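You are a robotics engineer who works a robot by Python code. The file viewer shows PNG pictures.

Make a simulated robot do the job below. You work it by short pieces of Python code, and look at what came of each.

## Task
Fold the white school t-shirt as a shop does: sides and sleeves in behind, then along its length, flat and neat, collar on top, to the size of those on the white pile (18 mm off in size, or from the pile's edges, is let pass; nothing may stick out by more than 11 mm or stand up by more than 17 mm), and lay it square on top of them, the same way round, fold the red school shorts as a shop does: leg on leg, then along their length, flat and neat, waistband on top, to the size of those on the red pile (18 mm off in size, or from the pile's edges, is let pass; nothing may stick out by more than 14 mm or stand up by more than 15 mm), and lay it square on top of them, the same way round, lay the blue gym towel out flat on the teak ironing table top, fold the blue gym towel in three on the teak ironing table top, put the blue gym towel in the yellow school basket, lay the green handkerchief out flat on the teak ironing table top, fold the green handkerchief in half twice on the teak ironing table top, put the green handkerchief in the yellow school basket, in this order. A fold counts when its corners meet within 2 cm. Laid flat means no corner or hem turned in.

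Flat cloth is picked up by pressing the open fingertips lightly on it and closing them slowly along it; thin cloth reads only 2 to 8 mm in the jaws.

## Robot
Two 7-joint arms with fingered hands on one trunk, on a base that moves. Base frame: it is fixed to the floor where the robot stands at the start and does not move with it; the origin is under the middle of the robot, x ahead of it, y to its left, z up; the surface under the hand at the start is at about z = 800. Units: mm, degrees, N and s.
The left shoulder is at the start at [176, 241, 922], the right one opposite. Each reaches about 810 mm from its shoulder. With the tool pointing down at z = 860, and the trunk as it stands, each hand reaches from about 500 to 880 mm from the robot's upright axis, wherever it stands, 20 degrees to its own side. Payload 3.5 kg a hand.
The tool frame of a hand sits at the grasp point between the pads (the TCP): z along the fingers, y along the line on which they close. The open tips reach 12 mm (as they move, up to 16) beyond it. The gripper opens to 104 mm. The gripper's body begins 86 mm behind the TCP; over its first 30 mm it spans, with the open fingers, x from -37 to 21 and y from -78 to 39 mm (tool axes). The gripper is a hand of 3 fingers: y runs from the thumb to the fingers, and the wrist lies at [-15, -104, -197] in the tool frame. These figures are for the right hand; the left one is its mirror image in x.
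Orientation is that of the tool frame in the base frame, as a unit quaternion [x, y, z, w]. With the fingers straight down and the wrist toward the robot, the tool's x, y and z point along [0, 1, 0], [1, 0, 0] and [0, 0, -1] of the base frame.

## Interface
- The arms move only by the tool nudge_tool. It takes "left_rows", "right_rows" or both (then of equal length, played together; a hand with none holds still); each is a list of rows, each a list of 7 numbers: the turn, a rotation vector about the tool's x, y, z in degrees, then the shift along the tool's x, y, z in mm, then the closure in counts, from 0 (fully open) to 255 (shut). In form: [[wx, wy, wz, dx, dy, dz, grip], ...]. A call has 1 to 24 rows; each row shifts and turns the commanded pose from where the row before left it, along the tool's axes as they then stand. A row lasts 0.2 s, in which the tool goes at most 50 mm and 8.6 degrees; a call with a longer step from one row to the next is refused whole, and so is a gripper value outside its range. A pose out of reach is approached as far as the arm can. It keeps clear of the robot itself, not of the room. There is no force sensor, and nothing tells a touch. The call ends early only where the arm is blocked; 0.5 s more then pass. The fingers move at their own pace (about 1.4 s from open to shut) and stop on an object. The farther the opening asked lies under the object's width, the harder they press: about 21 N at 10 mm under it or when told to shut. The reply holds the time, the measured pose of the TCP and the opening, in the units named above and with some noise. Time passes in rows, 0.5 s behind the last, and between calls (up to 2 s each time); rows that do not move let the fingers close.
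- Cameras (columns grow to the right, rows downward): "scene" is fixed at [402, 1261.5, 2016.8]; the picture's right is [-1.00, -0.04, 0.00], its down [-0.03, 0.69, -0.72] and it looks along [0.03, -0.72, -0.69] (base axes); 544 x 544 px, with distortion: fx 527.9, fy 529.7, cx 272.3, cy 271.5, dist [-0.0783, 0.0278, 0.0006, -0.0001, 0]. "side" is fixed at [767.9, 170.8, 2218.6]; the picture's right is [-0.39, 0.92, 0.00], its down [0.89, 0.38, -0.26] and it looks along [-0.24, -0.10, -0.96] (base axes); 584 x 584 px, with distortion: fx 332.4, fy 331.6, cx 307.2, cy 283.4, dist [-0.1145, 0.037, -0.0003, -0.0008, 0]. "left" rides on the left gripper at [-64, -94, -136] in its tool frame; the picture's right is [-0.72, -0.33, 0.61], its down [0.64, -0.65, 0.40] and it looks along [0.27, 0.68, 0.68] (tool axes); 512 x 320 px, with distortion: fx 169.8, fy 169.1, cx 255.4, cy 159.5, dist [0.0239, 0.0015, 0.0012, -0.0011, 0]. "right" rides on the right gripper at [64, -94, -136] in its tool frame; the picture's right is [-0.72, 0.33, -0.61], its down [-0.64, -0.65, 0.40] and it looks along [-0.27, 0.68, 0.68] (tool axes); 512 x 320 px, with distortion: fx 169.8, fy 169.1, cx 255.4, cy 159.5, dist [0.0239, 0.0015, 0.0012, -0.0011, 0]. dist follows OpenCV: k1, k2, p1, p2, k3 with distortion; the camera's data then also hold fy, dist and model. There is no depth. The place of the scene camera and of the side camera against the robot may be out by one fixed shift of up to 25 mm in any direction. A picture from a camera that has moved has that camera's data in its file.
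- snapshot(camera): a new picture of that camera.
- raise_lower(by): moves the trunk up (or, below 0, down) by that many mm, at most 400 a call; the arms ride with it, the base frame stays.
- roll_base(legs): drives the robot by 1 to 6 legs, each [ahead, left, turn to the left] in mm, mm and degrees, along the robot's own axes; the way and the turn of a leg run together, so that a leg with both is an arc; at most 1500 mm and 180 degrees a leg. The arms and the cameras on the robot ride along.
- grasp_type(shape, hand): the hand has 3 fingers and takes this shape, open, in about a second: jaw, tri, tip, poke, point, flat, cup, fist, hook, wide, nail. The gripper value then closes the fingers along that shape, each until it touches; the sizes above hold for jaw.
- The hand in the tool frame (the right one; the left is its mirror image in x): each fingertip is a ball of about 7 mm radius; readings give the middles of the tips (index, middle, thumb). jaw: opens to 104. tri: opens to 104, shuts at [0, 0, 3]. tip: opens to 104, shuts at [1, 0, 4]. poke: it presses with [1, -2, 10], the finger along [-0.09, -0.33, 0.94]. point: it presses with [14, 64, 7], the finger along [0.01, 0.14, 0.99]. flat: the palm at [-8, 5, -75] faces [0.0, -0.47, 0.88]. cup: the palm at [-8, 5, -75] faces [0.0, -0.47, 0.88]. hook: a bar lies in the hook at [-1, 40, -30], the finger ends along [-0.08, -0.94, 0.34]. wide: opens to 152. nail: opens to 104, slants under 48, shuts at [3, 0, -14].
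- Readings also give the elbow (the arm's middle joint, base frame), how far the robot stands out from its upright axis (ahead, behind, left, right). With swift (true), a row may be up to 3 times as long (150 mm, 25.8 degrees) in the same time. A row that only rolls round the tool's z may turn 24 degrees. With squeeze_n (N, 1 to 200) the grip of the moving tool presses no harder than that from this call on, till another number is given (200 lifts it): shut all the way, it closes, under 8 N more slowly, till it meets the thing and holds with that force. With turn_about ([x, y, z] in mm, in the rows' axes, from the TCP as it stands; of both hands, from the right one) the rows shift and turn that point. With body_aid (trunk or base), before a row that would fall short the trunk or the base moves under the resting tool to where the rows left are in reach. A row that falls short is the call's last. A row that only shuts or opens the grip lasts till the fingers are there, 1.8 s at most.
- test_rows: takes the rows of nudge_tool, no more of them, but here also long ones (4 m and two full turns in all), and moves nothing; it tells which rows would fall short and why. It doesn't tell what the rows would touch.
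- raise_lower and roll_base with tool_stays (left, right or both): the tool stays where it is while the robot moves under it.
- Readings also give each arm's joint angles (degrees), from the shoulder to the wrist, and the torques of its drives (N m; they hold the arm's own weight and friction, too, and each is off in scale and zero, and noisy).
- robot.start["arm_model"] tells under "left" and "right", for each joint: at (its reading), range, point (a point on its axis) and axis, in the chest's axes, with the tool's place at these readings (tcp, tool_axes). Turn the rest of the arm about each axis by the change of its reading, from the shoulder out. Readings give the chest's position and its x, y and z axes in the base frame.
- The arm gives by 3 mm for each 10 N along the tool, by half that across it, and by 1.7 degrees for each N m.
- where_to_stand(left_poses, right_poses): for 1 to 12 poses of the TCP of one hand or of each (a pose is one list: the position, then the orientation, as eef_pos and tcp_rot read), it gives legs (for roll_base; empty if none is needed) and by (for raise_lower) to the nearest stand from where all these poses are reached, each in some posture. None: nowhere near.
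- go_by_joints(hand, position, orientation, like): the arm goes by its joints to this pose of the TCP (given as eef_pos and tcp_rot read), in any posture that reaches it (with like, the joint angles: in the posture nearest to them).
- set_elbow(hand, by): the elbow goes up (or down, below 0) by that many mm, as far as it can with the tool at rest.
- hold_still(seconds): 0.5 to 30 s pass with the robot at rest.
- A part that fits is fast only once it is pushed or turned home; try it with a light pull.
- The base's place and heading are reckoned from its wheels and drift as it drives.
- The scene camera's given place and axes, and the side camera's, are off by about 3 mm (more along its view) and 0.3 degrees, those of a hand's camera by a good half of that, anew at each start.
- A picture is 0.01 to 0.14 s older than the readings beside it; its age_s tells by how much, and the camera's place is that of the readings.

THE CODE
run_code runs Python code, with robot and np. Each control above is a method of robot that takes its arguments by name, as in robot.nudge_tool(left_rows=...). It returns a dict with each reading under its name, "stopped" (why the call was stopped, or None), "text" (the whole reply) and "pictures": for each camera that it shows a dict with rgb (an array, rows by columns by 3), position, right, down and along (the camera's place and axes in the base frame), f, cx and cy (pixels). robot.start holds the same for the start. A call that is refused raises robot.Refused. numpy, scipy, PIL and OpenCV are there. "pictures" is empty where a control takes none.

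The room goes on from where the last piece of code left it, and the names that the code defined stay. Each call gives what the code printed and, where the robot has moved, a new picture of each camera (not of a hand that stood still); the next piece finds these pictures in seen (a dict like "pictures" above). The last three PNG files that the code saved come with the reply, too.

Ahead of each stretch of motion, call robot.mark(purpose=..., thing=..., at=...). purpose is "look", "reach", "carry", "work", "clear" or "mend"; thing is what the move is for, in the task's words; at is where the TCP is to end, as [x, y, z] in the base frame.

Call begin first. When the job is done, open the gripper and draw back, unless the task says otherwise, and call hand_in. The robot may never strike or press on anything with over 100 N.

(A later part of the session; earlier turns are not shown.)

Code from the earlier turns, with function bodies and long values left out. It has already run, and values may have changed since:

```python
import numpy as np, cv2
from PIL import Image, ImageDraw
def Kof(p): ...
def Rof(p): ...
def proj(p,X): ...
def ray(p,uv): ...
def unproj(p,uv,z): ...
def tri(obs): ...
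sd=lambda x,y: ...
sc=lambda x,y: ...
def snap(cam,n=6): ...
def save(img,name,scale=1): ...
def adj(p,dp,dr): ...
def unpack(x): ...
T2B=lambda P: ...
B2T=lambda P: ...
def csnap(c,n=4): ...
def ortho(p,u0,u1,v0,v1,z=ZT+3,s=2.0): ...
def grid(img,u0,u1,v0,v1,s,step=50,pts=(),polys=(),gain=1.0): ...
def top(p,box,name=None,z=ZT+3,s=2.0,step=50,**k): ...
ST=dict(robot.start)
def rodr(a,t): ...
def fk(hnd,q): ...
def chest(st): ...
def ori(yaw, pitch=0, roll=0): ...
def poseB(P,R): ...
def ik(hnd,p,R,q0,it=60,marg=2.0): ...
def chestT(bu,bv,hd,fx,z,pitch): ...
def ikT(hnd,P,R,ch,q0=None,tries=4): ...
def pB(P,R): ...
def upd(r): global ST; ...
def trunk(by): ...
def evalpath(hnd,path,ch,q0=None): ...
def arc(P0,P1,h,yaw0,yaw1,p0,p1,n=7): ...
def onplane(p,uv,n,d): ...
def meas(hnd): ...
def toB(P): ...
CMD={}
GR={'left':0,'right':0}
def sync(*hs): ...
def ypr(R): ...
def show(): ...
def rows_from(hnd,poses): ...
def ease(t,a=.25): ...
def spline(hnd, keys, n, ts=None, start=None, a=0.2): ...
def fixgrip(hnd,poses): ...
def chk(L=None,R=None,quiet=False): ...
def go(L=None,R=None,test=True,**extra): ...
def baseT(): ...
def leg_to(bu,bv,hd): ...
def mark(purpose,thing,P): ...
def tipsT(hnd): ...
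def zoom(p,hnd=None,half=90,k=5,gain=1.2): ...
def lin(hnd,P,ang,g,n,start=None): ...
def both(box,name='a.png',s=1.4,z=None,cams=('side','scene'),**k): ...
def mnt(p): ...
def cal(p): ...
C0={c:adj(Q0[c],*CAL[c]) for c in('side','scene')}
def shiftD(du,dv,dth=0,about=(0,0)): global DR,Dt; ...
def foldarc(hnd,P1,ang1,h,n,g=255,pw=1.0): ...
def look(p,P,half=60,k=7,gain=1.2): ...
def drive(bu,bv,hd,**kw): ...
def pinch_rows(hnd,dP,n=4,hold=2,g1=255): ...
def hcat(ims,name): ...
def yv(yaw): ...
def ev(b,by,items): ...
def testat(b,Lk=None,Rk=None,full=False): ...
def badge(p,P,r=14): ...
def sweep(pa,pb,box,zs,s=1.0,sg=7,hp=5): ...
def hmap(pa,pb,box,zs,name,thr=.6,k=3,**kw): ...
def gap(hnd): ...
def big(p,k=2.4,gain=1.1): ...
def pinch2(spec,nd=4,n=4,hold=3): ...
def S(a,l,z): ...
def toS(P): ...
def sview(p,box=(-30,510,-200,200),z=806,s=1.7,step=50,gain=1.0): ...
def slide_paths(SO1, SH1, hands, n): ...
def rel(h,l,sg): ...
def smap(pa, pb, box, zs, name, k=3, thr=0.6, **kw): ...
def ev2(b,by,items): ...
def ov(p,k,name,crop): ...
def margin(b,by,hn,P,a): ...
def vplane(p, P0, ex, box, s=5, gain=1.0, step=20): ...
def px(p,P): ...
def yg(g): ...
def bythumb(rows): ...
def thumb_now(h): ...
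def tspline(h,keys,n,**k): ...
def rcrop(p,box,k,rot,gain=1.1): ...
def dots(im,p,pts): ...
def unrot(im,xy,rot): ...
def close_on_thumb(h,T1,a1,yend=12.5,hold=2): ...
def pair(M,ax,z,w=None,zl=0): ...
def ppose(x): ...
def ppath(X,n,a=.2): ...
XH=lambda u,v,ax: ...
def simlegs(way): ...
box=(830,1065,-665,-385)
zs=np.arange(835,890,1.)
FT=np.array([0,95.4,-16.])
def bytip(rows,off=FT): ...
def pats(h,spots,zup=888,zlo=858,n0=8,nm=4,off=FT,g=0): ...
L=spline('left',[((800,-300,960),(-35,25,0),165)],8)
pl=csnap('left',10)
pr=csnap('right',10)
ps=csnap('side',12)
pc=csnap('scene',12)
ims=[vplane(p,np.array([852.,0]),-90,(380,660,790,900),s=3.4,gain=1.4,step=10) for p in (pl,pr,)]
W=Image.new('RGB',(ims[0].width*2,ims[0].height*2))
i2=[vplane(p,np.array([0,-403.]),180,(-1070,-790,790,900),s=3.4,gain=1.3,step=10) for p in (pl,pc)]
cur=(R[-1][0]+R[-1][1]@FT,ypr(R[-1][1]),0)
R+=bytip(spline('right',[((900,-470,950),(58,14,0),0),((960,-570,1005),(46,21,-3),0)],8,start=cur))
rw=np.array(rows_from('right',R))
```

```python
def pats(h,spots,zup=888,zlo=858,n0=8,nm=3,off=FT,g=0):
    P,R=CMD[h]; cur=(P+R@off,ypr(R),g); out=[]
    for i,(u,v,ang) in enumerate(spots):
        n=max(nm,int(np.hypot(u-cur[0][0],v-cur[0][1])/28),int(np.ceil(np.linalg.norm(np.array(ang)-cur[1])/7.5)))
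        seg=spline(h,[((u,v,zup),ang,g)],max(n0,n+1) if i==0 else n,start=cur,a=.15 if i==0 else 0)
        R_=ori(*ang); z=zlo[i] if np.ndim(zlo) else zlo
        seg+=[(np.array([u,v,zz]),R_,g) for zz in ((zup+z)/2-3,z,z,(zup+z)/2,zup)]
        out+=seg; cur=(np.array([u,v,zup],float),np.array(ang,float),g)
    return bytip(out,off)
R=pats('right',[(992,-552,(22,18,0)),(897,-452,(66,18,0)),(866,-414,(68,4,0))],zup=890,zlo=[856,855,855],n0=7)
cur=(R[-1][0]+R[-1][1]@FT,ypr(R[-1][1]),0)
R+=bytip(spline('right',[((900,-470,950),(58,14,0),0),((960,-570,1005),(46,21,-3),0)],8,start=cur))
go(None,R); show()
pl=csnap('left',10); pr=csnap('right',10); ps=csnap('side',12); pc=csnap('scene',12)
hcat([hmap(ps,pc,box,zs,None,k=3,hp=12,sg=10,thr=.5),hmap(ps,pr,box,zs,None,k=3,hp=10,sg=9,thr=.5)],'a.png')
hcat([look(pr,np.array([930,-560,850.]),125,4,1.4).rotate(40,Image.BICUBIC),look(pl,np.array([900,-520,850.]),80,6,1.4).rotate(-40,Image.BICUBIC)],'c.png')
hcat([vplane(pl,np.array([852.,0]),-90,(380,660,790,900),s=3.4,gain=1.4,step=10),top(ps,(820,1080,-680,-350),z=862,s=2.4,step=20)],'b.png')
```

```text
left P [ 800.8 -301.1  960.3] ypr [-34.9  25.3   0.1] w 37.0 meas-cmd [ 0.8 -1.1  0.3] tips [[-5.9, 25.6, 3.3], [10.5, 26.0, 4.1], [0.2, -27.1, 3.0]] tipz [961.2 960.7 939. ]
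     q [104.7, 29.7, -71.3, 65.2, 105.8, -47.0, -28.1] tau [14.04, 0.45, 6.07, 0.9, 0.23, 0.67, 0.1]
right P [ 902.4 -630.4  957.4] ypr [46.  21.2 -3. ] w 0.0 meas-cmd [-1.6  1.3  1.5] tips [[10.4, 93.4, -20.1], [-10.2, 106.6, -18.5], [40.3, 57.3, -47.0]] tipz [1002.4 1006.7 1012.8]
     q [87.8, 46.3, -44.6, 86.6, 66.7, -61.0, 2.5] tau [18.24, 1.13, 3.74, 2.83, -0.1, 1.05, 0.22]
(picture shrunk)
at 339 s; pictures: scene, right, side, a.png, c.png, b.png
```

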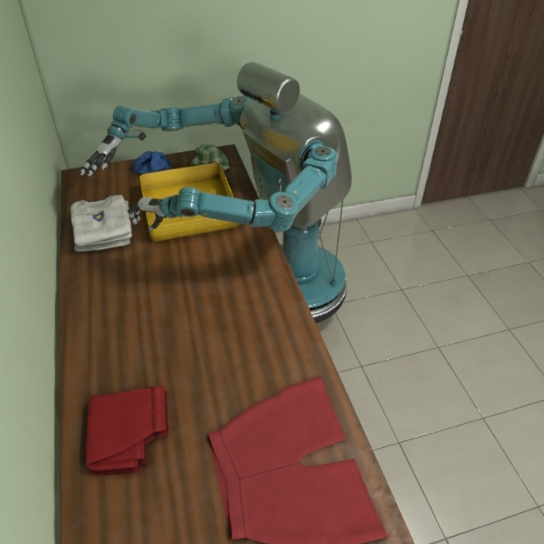

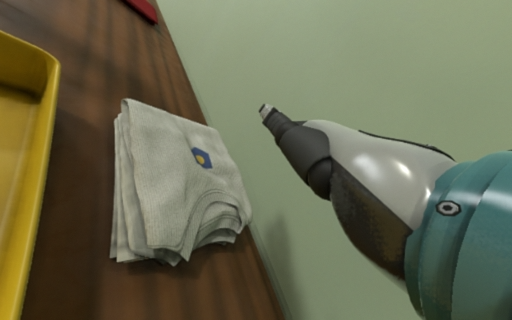

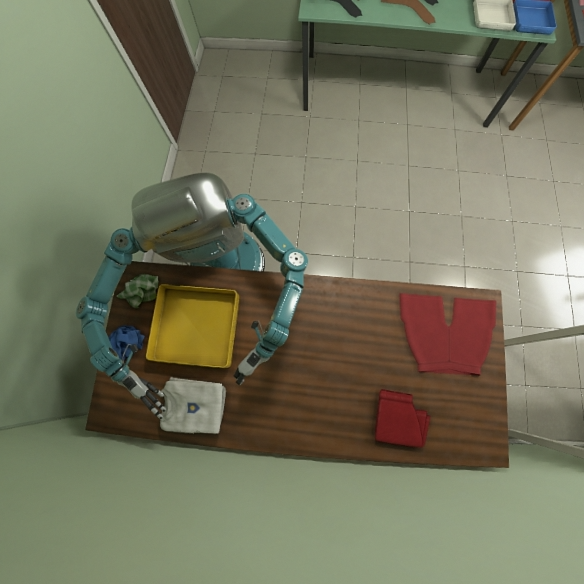

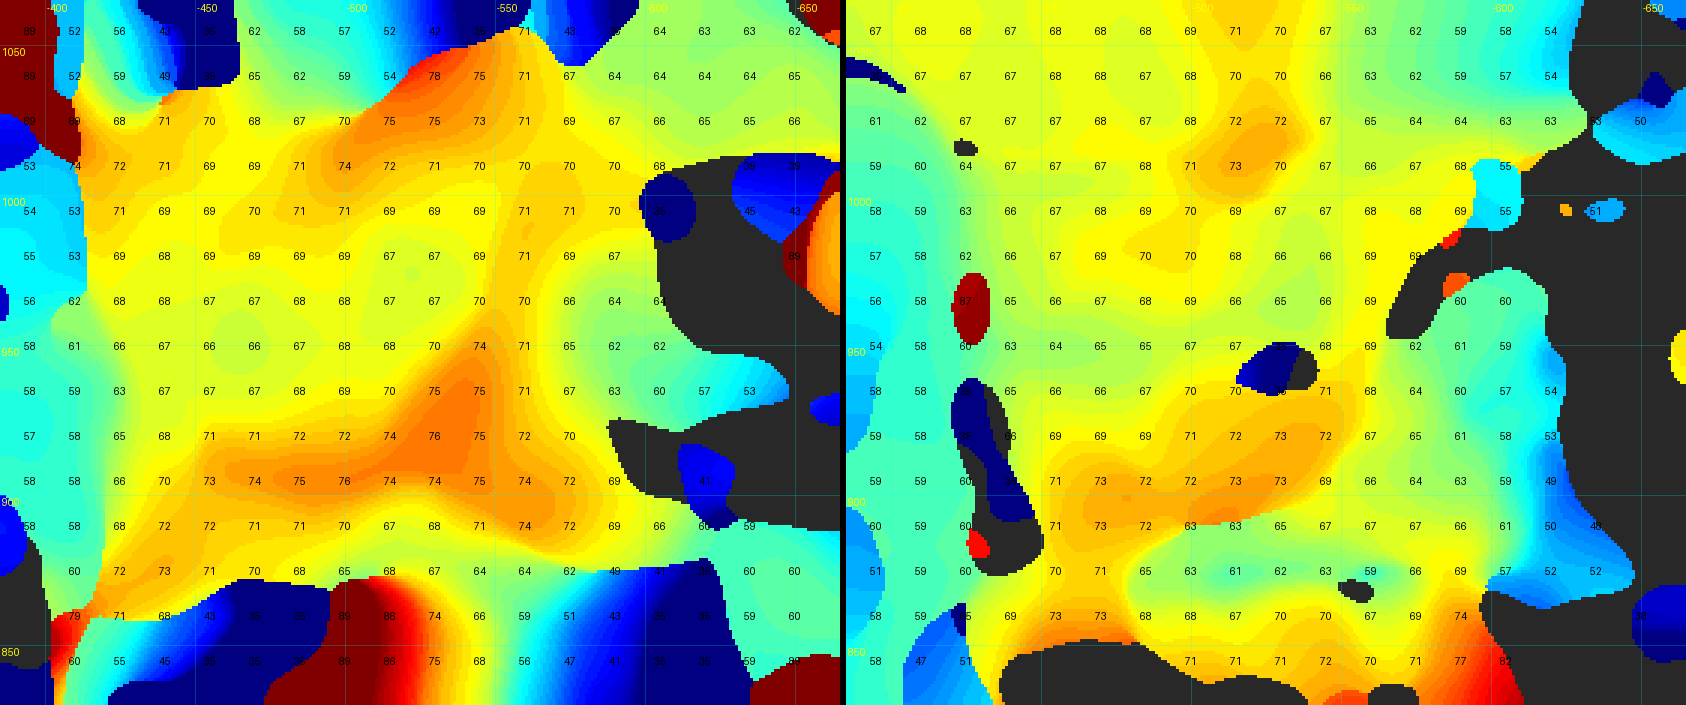

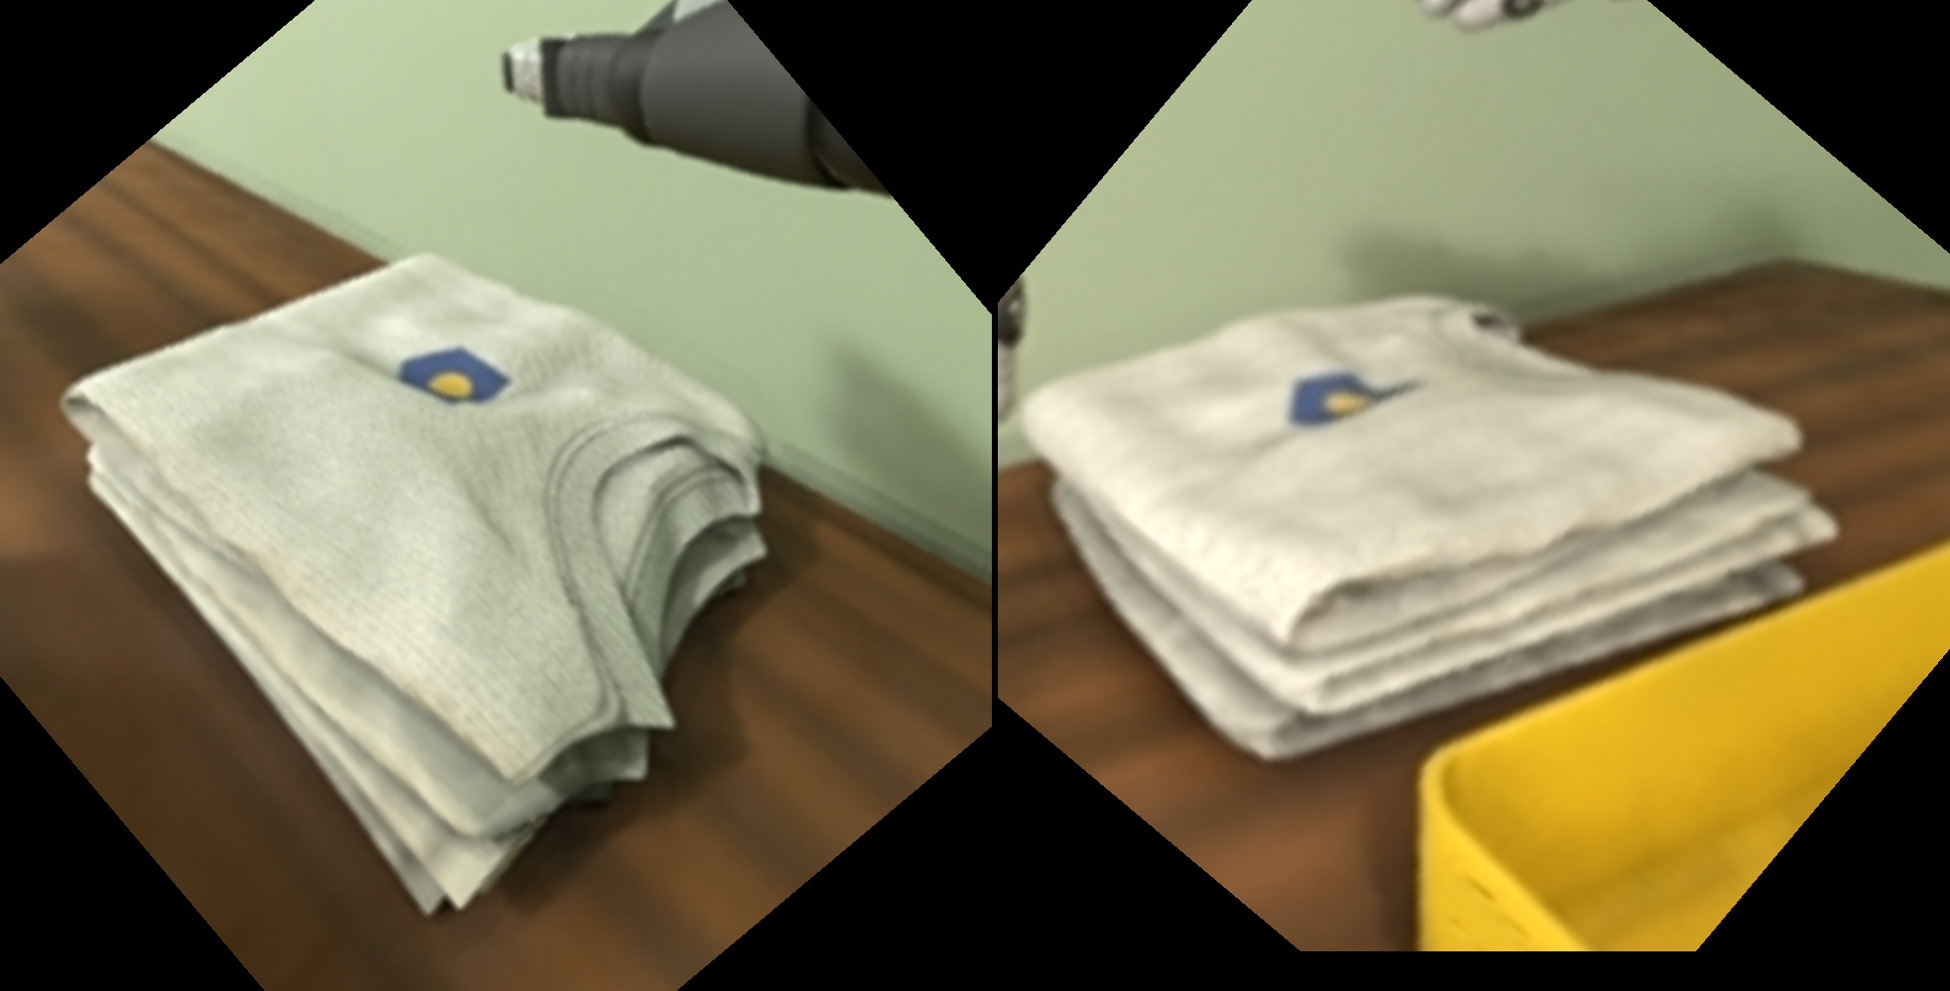

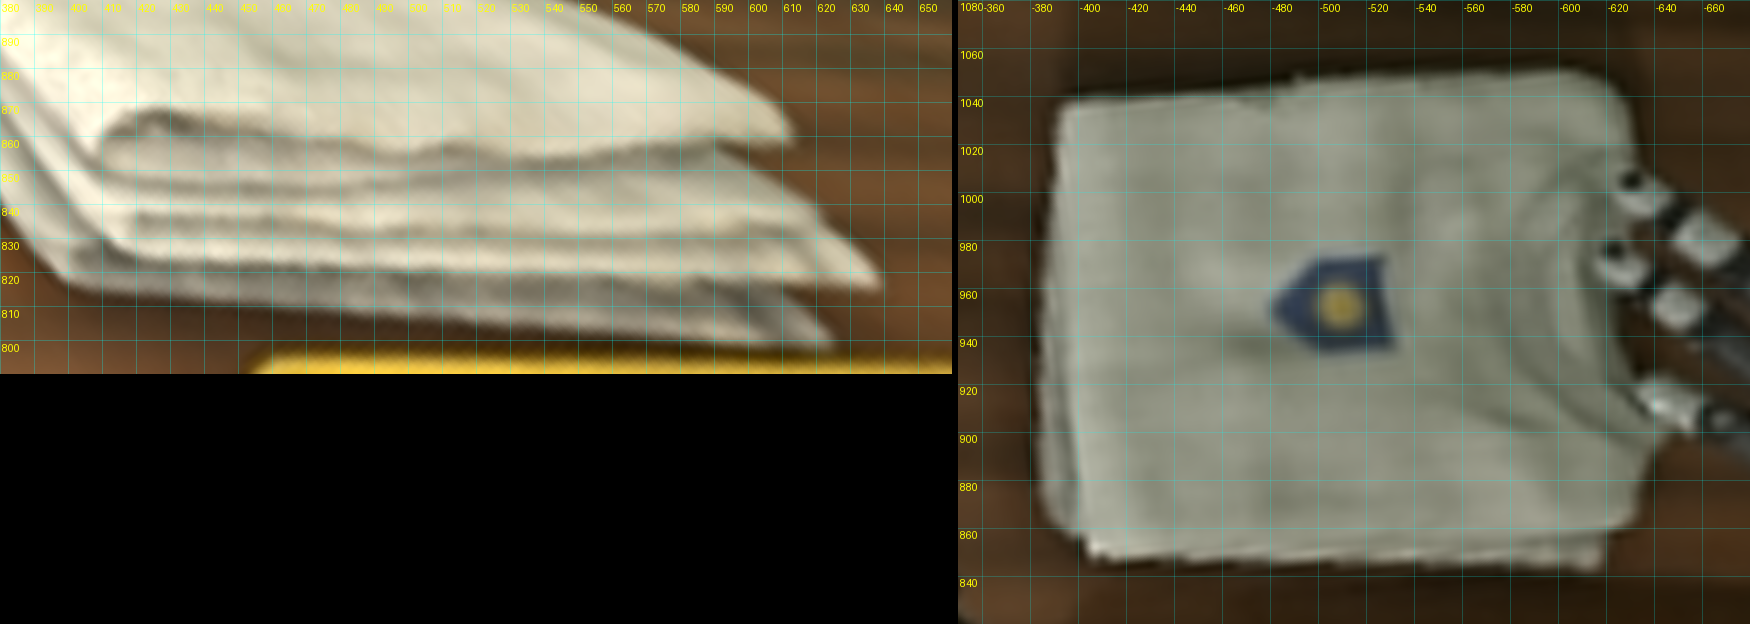

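```python
ps=csnap('side',16); pc=csnap('scene',16)
bx=(790,1080,190,480)
hcat([top(ps,bx,z=826,s=3.2,step=20,gain=1.7),top(pc,bx,z=826,s=3.2,step=20,gain=1.7)],'a.png')
bx=(370,780,280,780)
hcat([top(ps,bx,z=804,s=1.9,step=20,gain=1.3),top(pc,bx,z=804,s=1.9,step=20,gain=1.3)],'b.png')
hcat([look(pc,np.array([930,330,815.]),55,9,1.8),look(pc,np.array([700,530,805.]),80,6,1.4)],'c.png')
```

```text
(picture shrunk)
at 339 s; pictures: a.png, b.png, c.png
```

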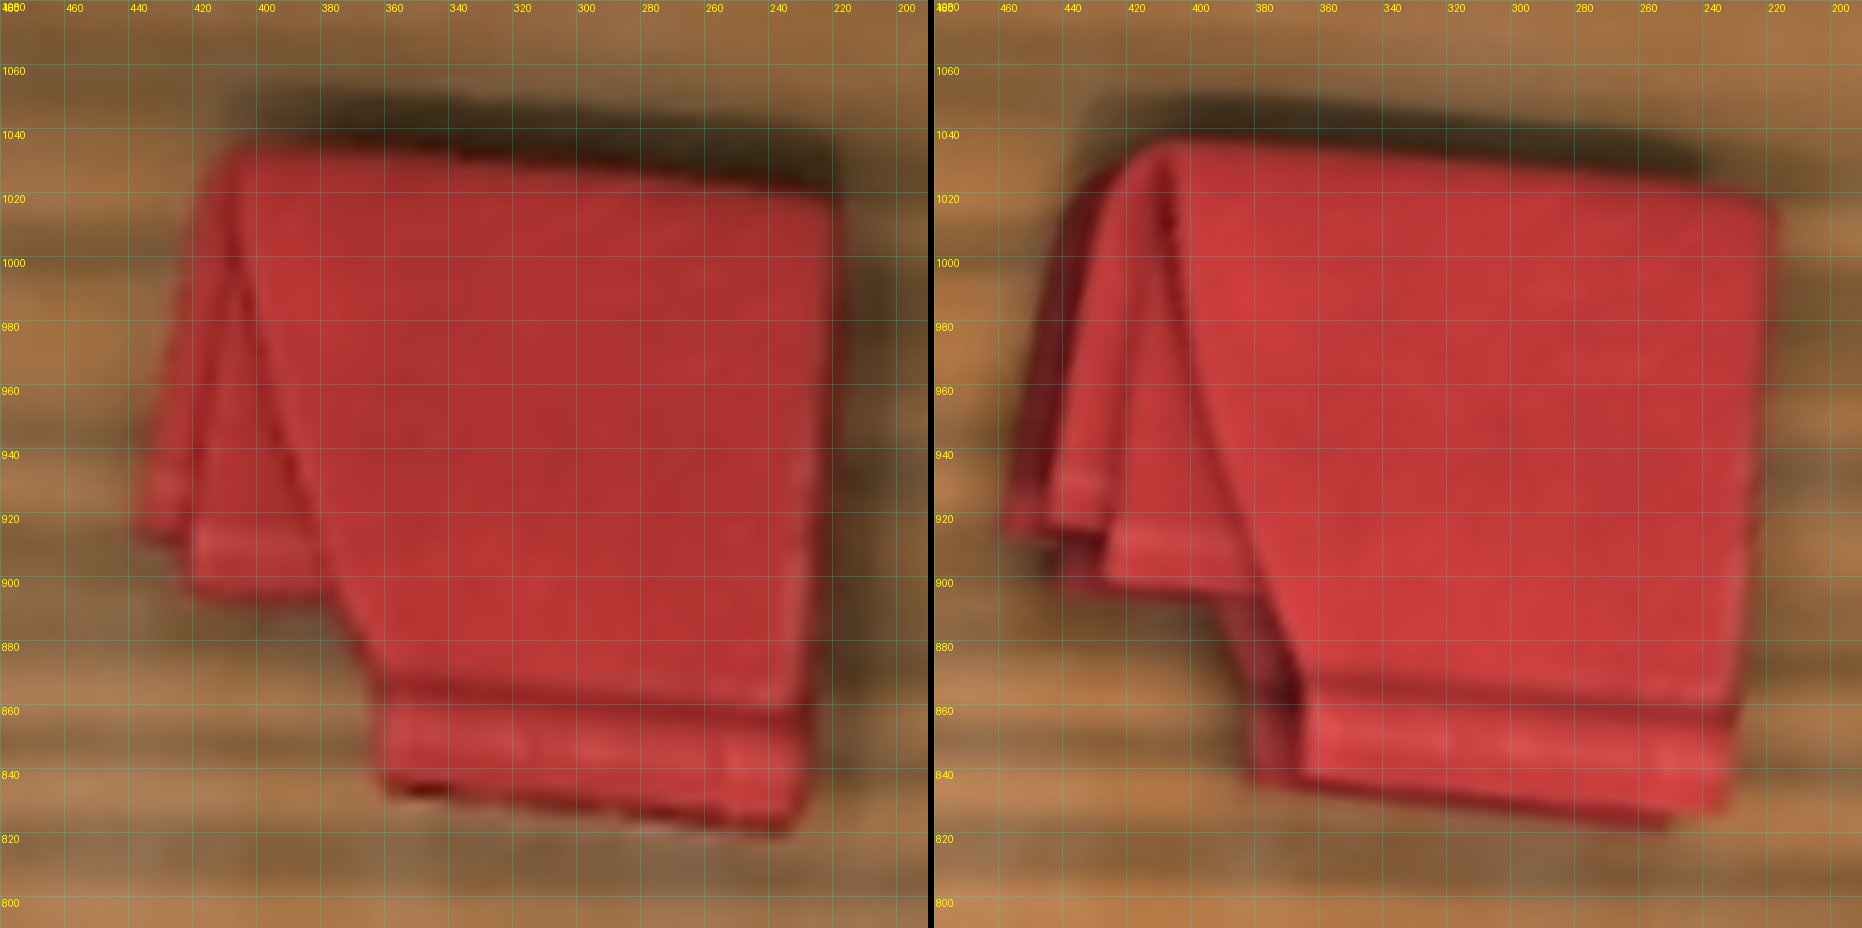

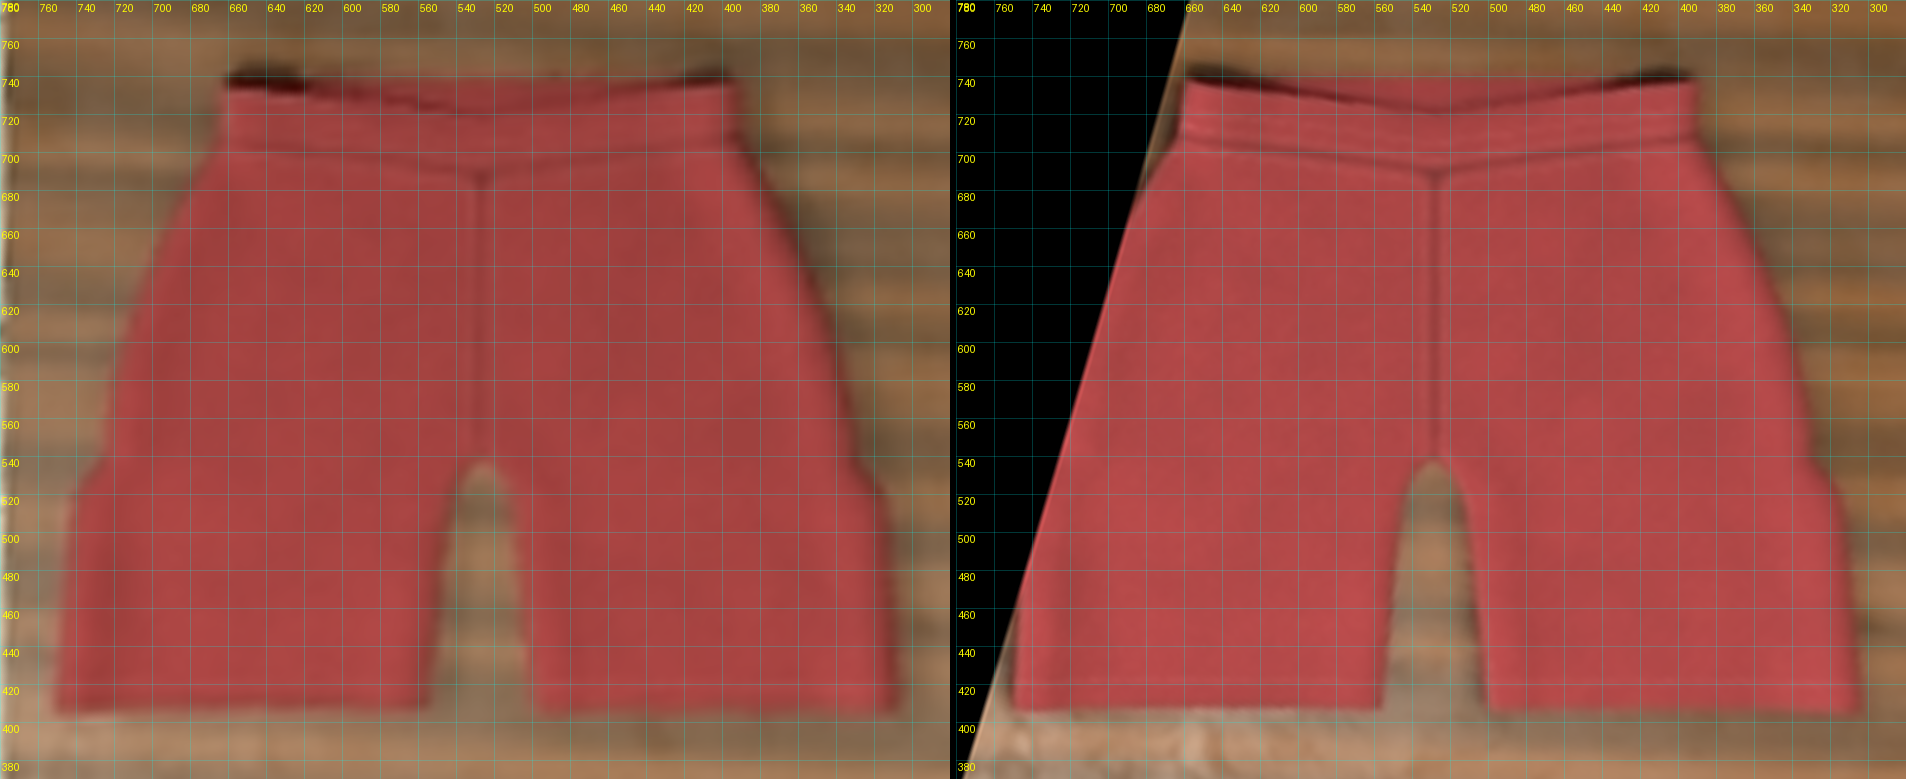

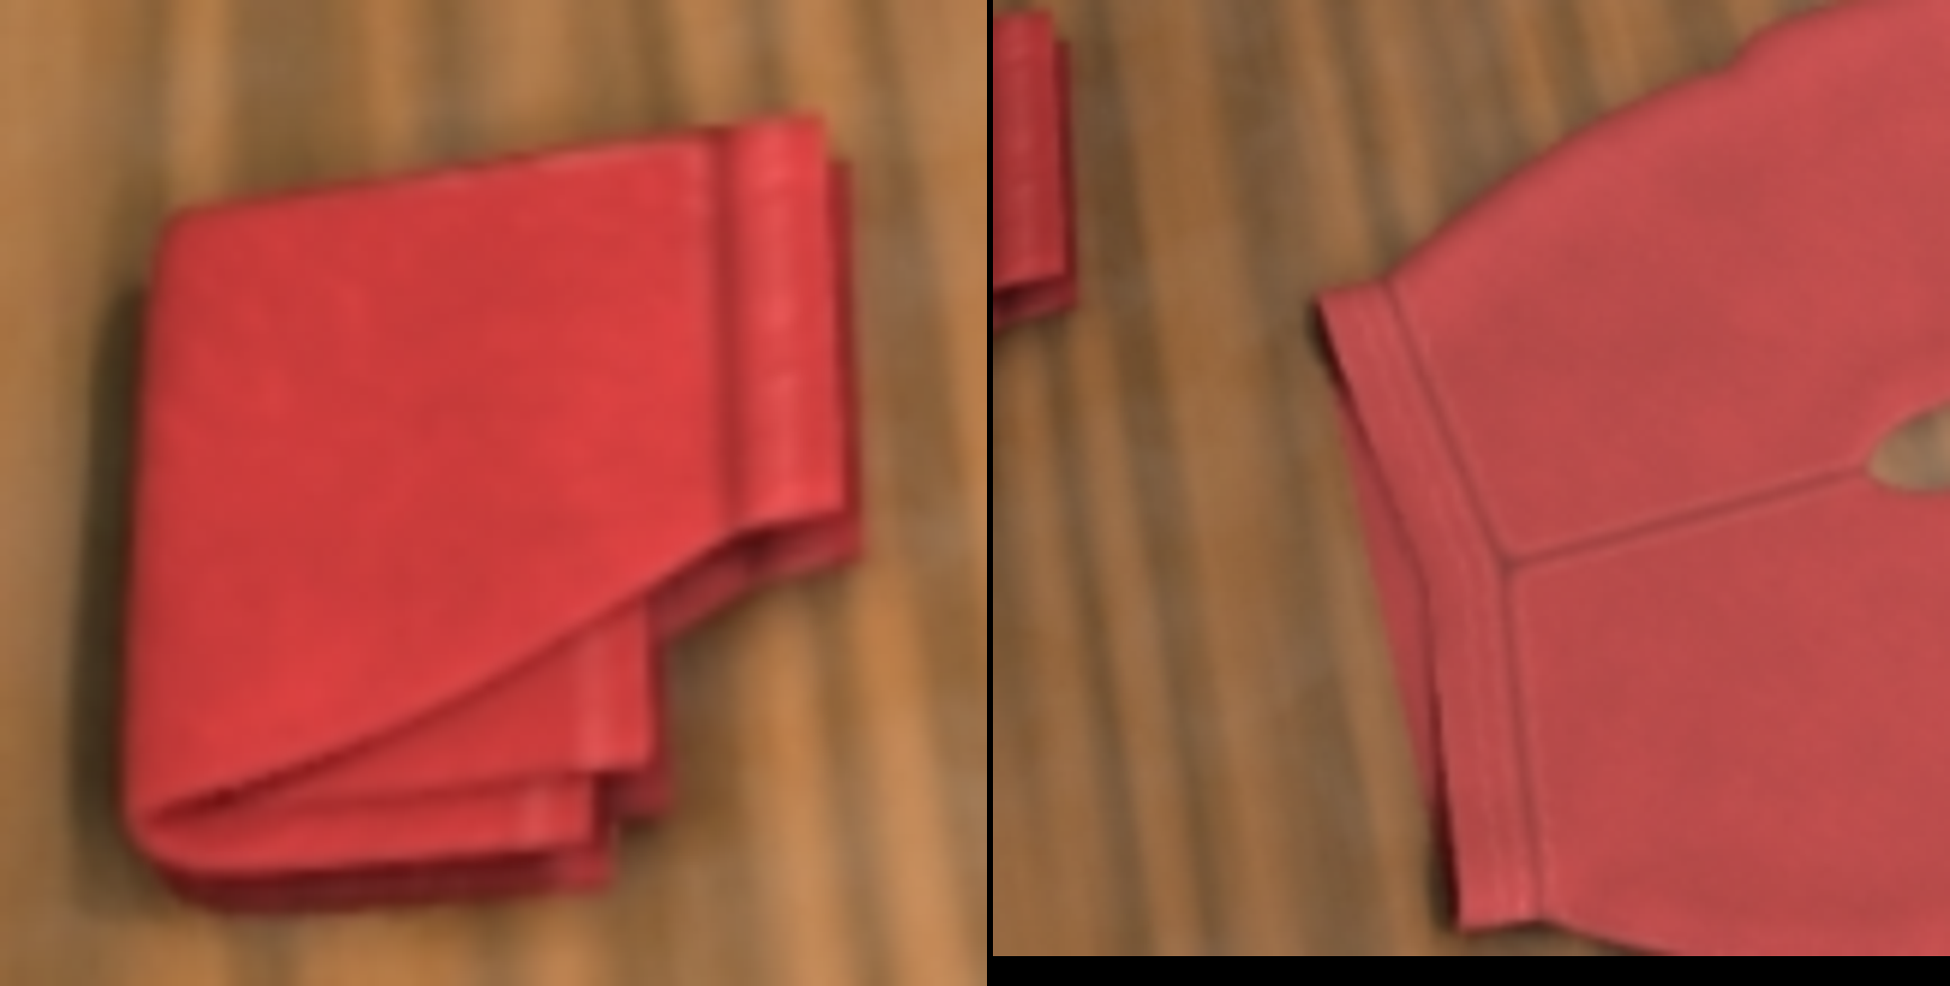

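```python
def evq(b,by,hn,seq):
    ch=chestT(*b,*trunk(by)); q=[85,40,-75,60,100,-60,-30]; s_=''
    for P,a in seq:
        q,e=ikT(hn,P,ori(*a),ch,q0=q,tries=3); s_+=f" [e{e:.0f} j2 {q[1]:.0f} j4 {q[3]:.0f} j6 {q[5]:.0f}]"
    return hn[0]+s_
Ls=[((715,420,811),(-82,0,8)),((715,530,890),(-82,15,8)),((715,615,822),(-82,35,8))]
Rs=[((428,332,811),(85,0,0)),((428,530,940),(85,-8,0)),((428,708,822),(80,-20,0))]
for b in ((60,520,-10),(60,580,-10),(60,560,0),(90,560,-10),(90,600,-20),(90,520,0)):
    print(b,evq(b,200,'left',Ls),evq(b,200,'right',Rs))
```

```text
(60, 520, -10) l [e0 j2 9 j4 47 j6 -50] [e0 j2 35 j4 72 j6 -51] [e0 j2 39 j4 56 j6 -60] r [e0 j2 53 j4 118 j6 -56] [e0 j2 12 j4 110 j6 -73] [e46 j2 -21 j4 72 j6 -64]
(60, 580, -10) l [e0 j2 -10 j4 19 j6 -51] [e0 j2 27 j4 67 j6 -49] [e0 j2 33 j4 58 j6 -54] r [e0 j2 61 j4 115 j6 -58] [e0 j2 23 j4 117 j6 -73] [e0 j2 -18 j4 78 j6 -71]
(60, 560, 0) l [e30 j2 -21 j4 4 j6 -51] [e0 j2 9 j4 48 j6 -55] [e0 j2 13 j4 32 j6 -65] r [e0 j2 75 j4 125 j6 -50] [e0 j2 32 j4 126 j6 -75] [e0 j2 -9 j4 86 j6 -75]
(90, 560, -10) l [e0 j2 6 j4 52 j6 -48] [e0 j2 35 j4 80 j6 -46] [e0 j2 41 j4 70 j6 -50] r [e0 j2 62 j4 123 j6 -55] [e0 j2 20 j4 122 j6 -74] [e0 j2 -21 j4 80 j6 -76]
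(90, 600, -20) l [e0 j2 18 j4 64 j6 -46] [e0 j2 47 j4 90 j6 -40] [e0 j2 54 j4 82 j6 -39] r [e0 j2 51 j4 110 j6 -63] [e0 j2 15 j4 115 j6 -73] [e13 j2 -21 j4 84 j6 -76]
(90, 520, 0) l [e0 j2 -9 j4 33 j6 -52] [e0 j2 21 j4 66 j6 -53] [e0 j2 26 j4 51 j6 -62] r [e0 j2 73 j4 133 j6 -47] [e0 j2 24 j4 127 j6 -77] [e0 j2 -17 j4 81 j6 -75]
at 339 s; pictures: none, as the robot has not moved
```

```python
mark('reach','red school shorts',(715,418,860))
upd(robot.grasp_type(shape='jaw',hand='right')); GR['right']=0
upd(robot.raise_lower(by=92)); sync()
drive(90,595,-9); show()
aL=(-88,0,8); aR=(84,0,0)
L=spline('left',[((790,600,985),(-72,12,5),175),((715,420,865),aL,178)],20)
R=spline('right',[((600,330,990),(50,8,0),120),((428,332,865),aR,178)],20)
chk(L,R)
```

```text
base [ 86.7 598.  -10. ] t 348.2
left P [ 822.8  554.3 1052.2] ypr [-65.3  24.9   0. ] w 37.0 meas-cmd [0. 0. 0.] tips [[-5.9, 25.6, 3.3], [10.5, 26.0, 4.1], [0.2, -27.1, 3.0]] tipz [1053.  1052.4 1031.1]
     q [89.4, 12.0, -32.7, 45.5, 77.2, -65.9, -39.6] tau [15.29, 0.14, 3.53, 3.9, 0.44, 0.6, 0.13]
right P [ 747.9  214.6 1049.3] ypr [16.1 20.9 -2.8] w 97.0 meas-cmd [0. 0. 0.] tips [[6.2, 57.2, 3.4], [-11.5, 58.8, 4.1], [-0.5, -59.0, 1.3]] tipz [1059.2 1060.  1020.1]
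     q [79.0, 33.9, -30.9, 74.1, 59.0, -67.1, -9.0] tau [20.39, 1.31, 2.83, 4.0, 0.09, 1.02, 0.14]
left 20 max turn 3.5 max step 27.4
right 20 max turn 4.8 max step 28.4
every row is in reach
left fingertips at the last pose, as now bent (base frame): [[553.0, 589.0, 860.0], [569.0, 594.0, 862.0], [540.0, 640.0, 862.0]]
right fingertips at the last pose, as now bent (base frame): [[285.0, 496.0, 860.0], [302.0, 501.0, 859.0], [316.0, 383.0, 862.0]]
at 348 s; pictures: scene, right, left, side
```

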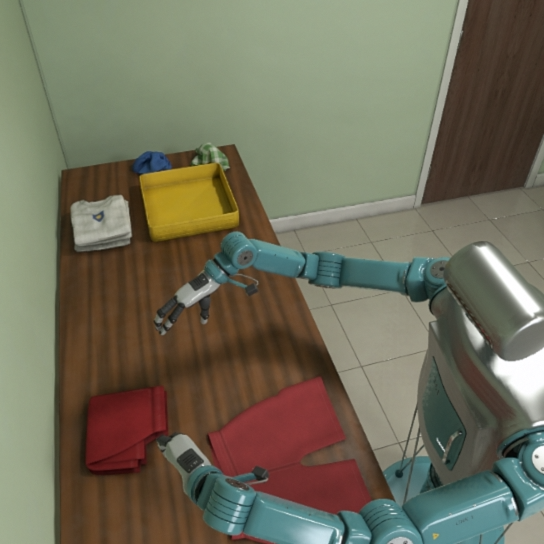

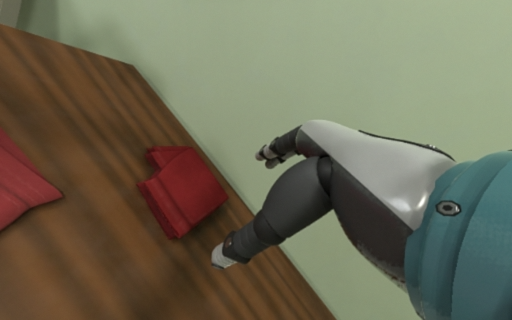

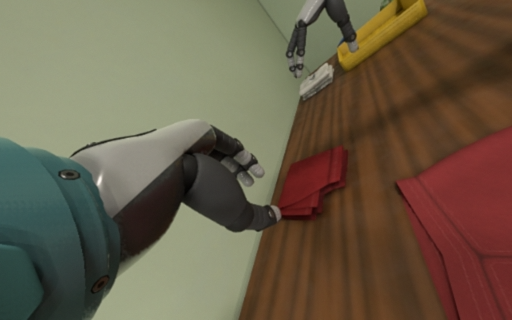

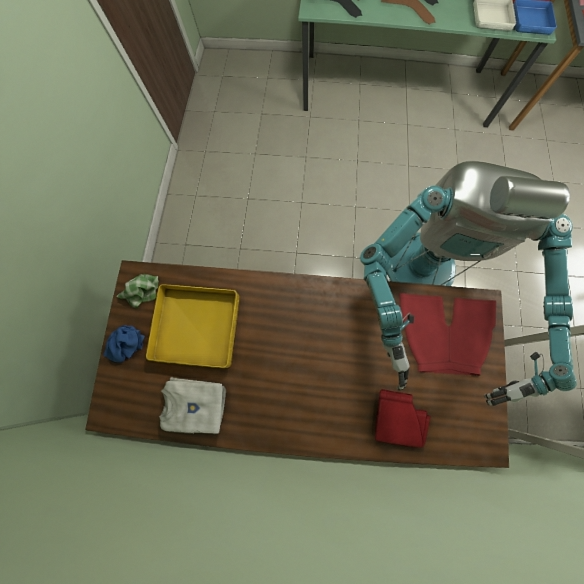

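```python
ps=csnap('side',6); pr=csnap('right',4); pl=csnap('left',4)
a=Image.fromarray(np.clip(C0['side']['rgb'],0,255).astype(np.uint8)).crop((440,260,584,500)).resize((576,960),Image.BICUBIC)
b=Image.fromarray(np.clip(pr['rgb']*1.3,0,255).astype(np.uint8)).crop((0,0,160,160)).resize((960,960),Image.BICUBIC)
hcat([a,b],'a.png')
print(B2T(np.array(ST['left_elbow'])),B2T(ps['position']))
def ray(p,xy,z):
    from scipy.optimize import least_squares
    r=least_squares(lambda x:np.array(px(p,[x[0],x[1],z]))-xy,B2T(p['position'])[:2]+B2T(p['position']+np.array(p['along'])*300)[:2]-B2T(p['position'])[:2]); return r.x
for xy in ((505,343),(578,331),(508,433),(578,455)):
    print(xy,[np.round(ray(ps,xy,z)).tolist() for z in (0,800,1400)])
```

```text
[ 516.16008381  807.58710854 1086.9       ] [ 778.9447624   -67.52189338 2215.63615904]
(505, 343) [[491.0, 1268.0], [595.0, 786.0], [673.0, 424.0]]
(578, 331) [[372.0, 1830.0], [519.0, 1145.0], [629.0, 631.0]]
(508, 433) [[1077.0, 1262.0], [970.0, 782.0], [889.0, 422.0]]
(578, 455) [[1194.0, 1737.0], [1044.0, 1085.0], [932.0, 597.0]]
at 351 s; pictures: a.png
```

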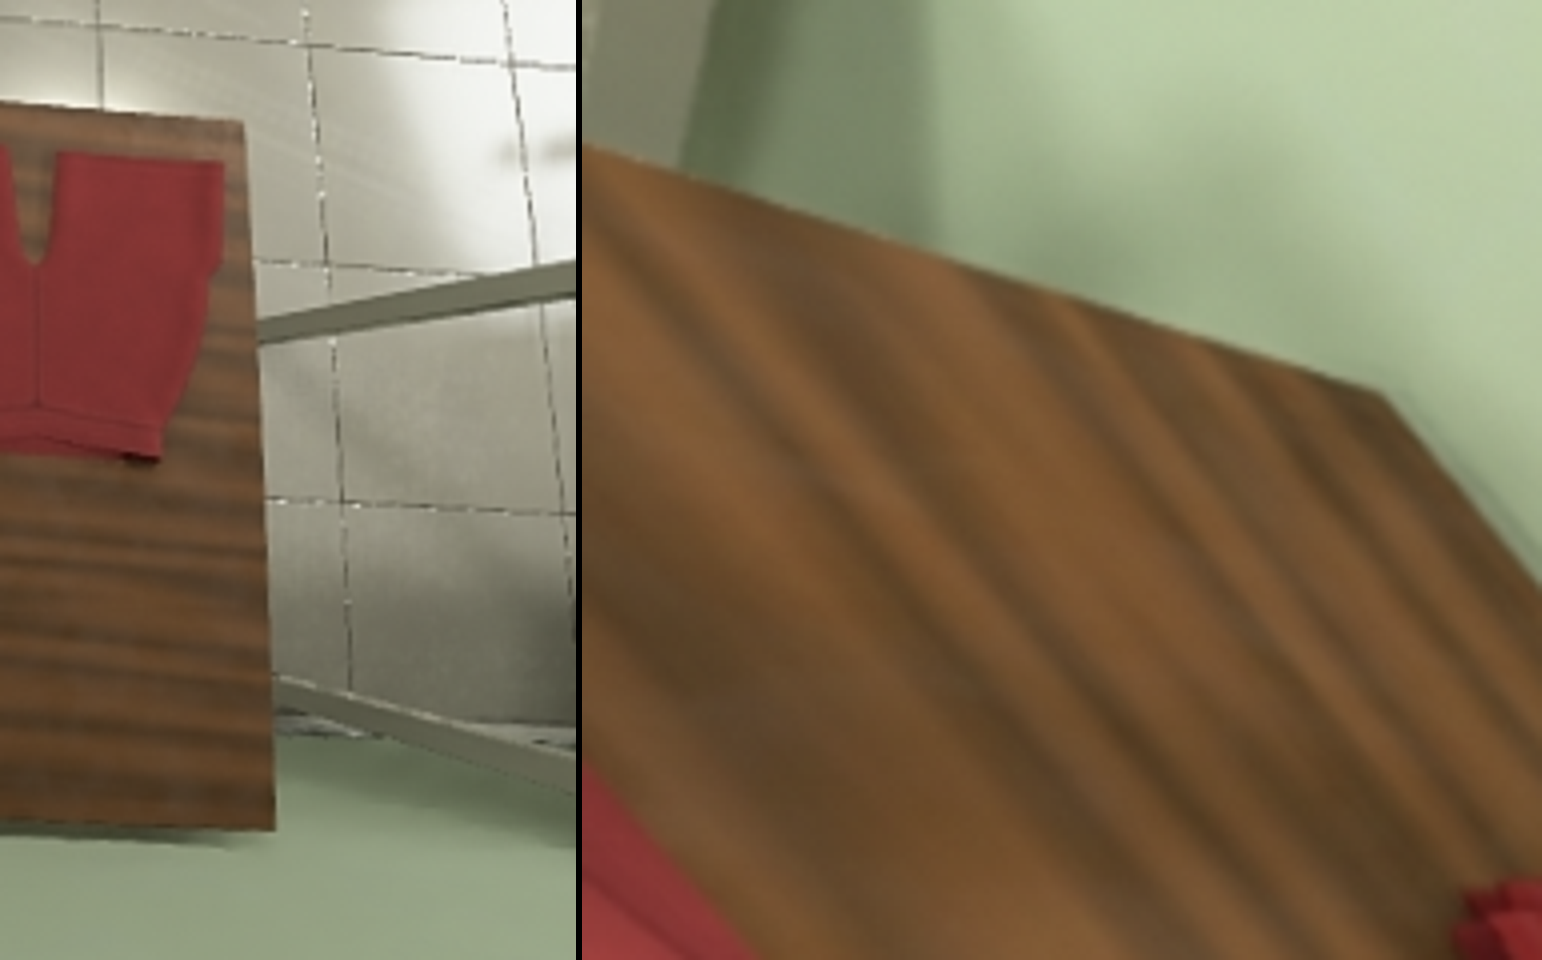

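```python
go(L,R); show()
pl=csnap('left',6); pr=csnap('right',6); ps=csnap('side',6)
hcat([top(pl,(640,780,340,500),z=805,s=3.6,step=20,gain=1.5),top(pr,(370,540,270,430),z=804,s=3.6,step=20,gain=1.5),top(pr,(380,560,440,600),z=804,s=3.2,step=20,gain=1.5)],'a.png')
hcat([big(pl,1.9),big(pr,1.9)],'b.png')
```

```text
left P [716.1 420.8 863.9] ypr [-87.7  -0.2   7.8] w 31.1 meas-cmd [ 1.1  0.8 -1.1] tips [[-6.4, 23.0, 3.6], [10.8, 22.7, 4.4], [0.0, -24.7, 3.4]] tipz [852.4 853.9 853.6]
     q [85.5, -7.0, -59.9, 34.9, 75.5, -62.2, -48.1] tau [14.12, -0.7, 3.75, 3.02, 0.37, 0.4, 0.04]
right P [428.8 331.3 864.3] ypr [84.   0.1 -0.2] w 30.3 meas-cmd [ 0.8 -0.7 -0.7] tips [[5.1, 21.7, 3.9], [-10.9, 23.5, 3.4], [0.1, -23.8, 3.9]] tipz [853.4 854.  853.4]
     q [40.5, 55.0, -28.6, 122.5, 93.2, -84.1, -45.2] tau [10.31, 4.79, 3.26, 2.77, 0.32, 0.54, 0.1]
at 358 s; pictures: scene, right, left, side, a.png, b.png
```

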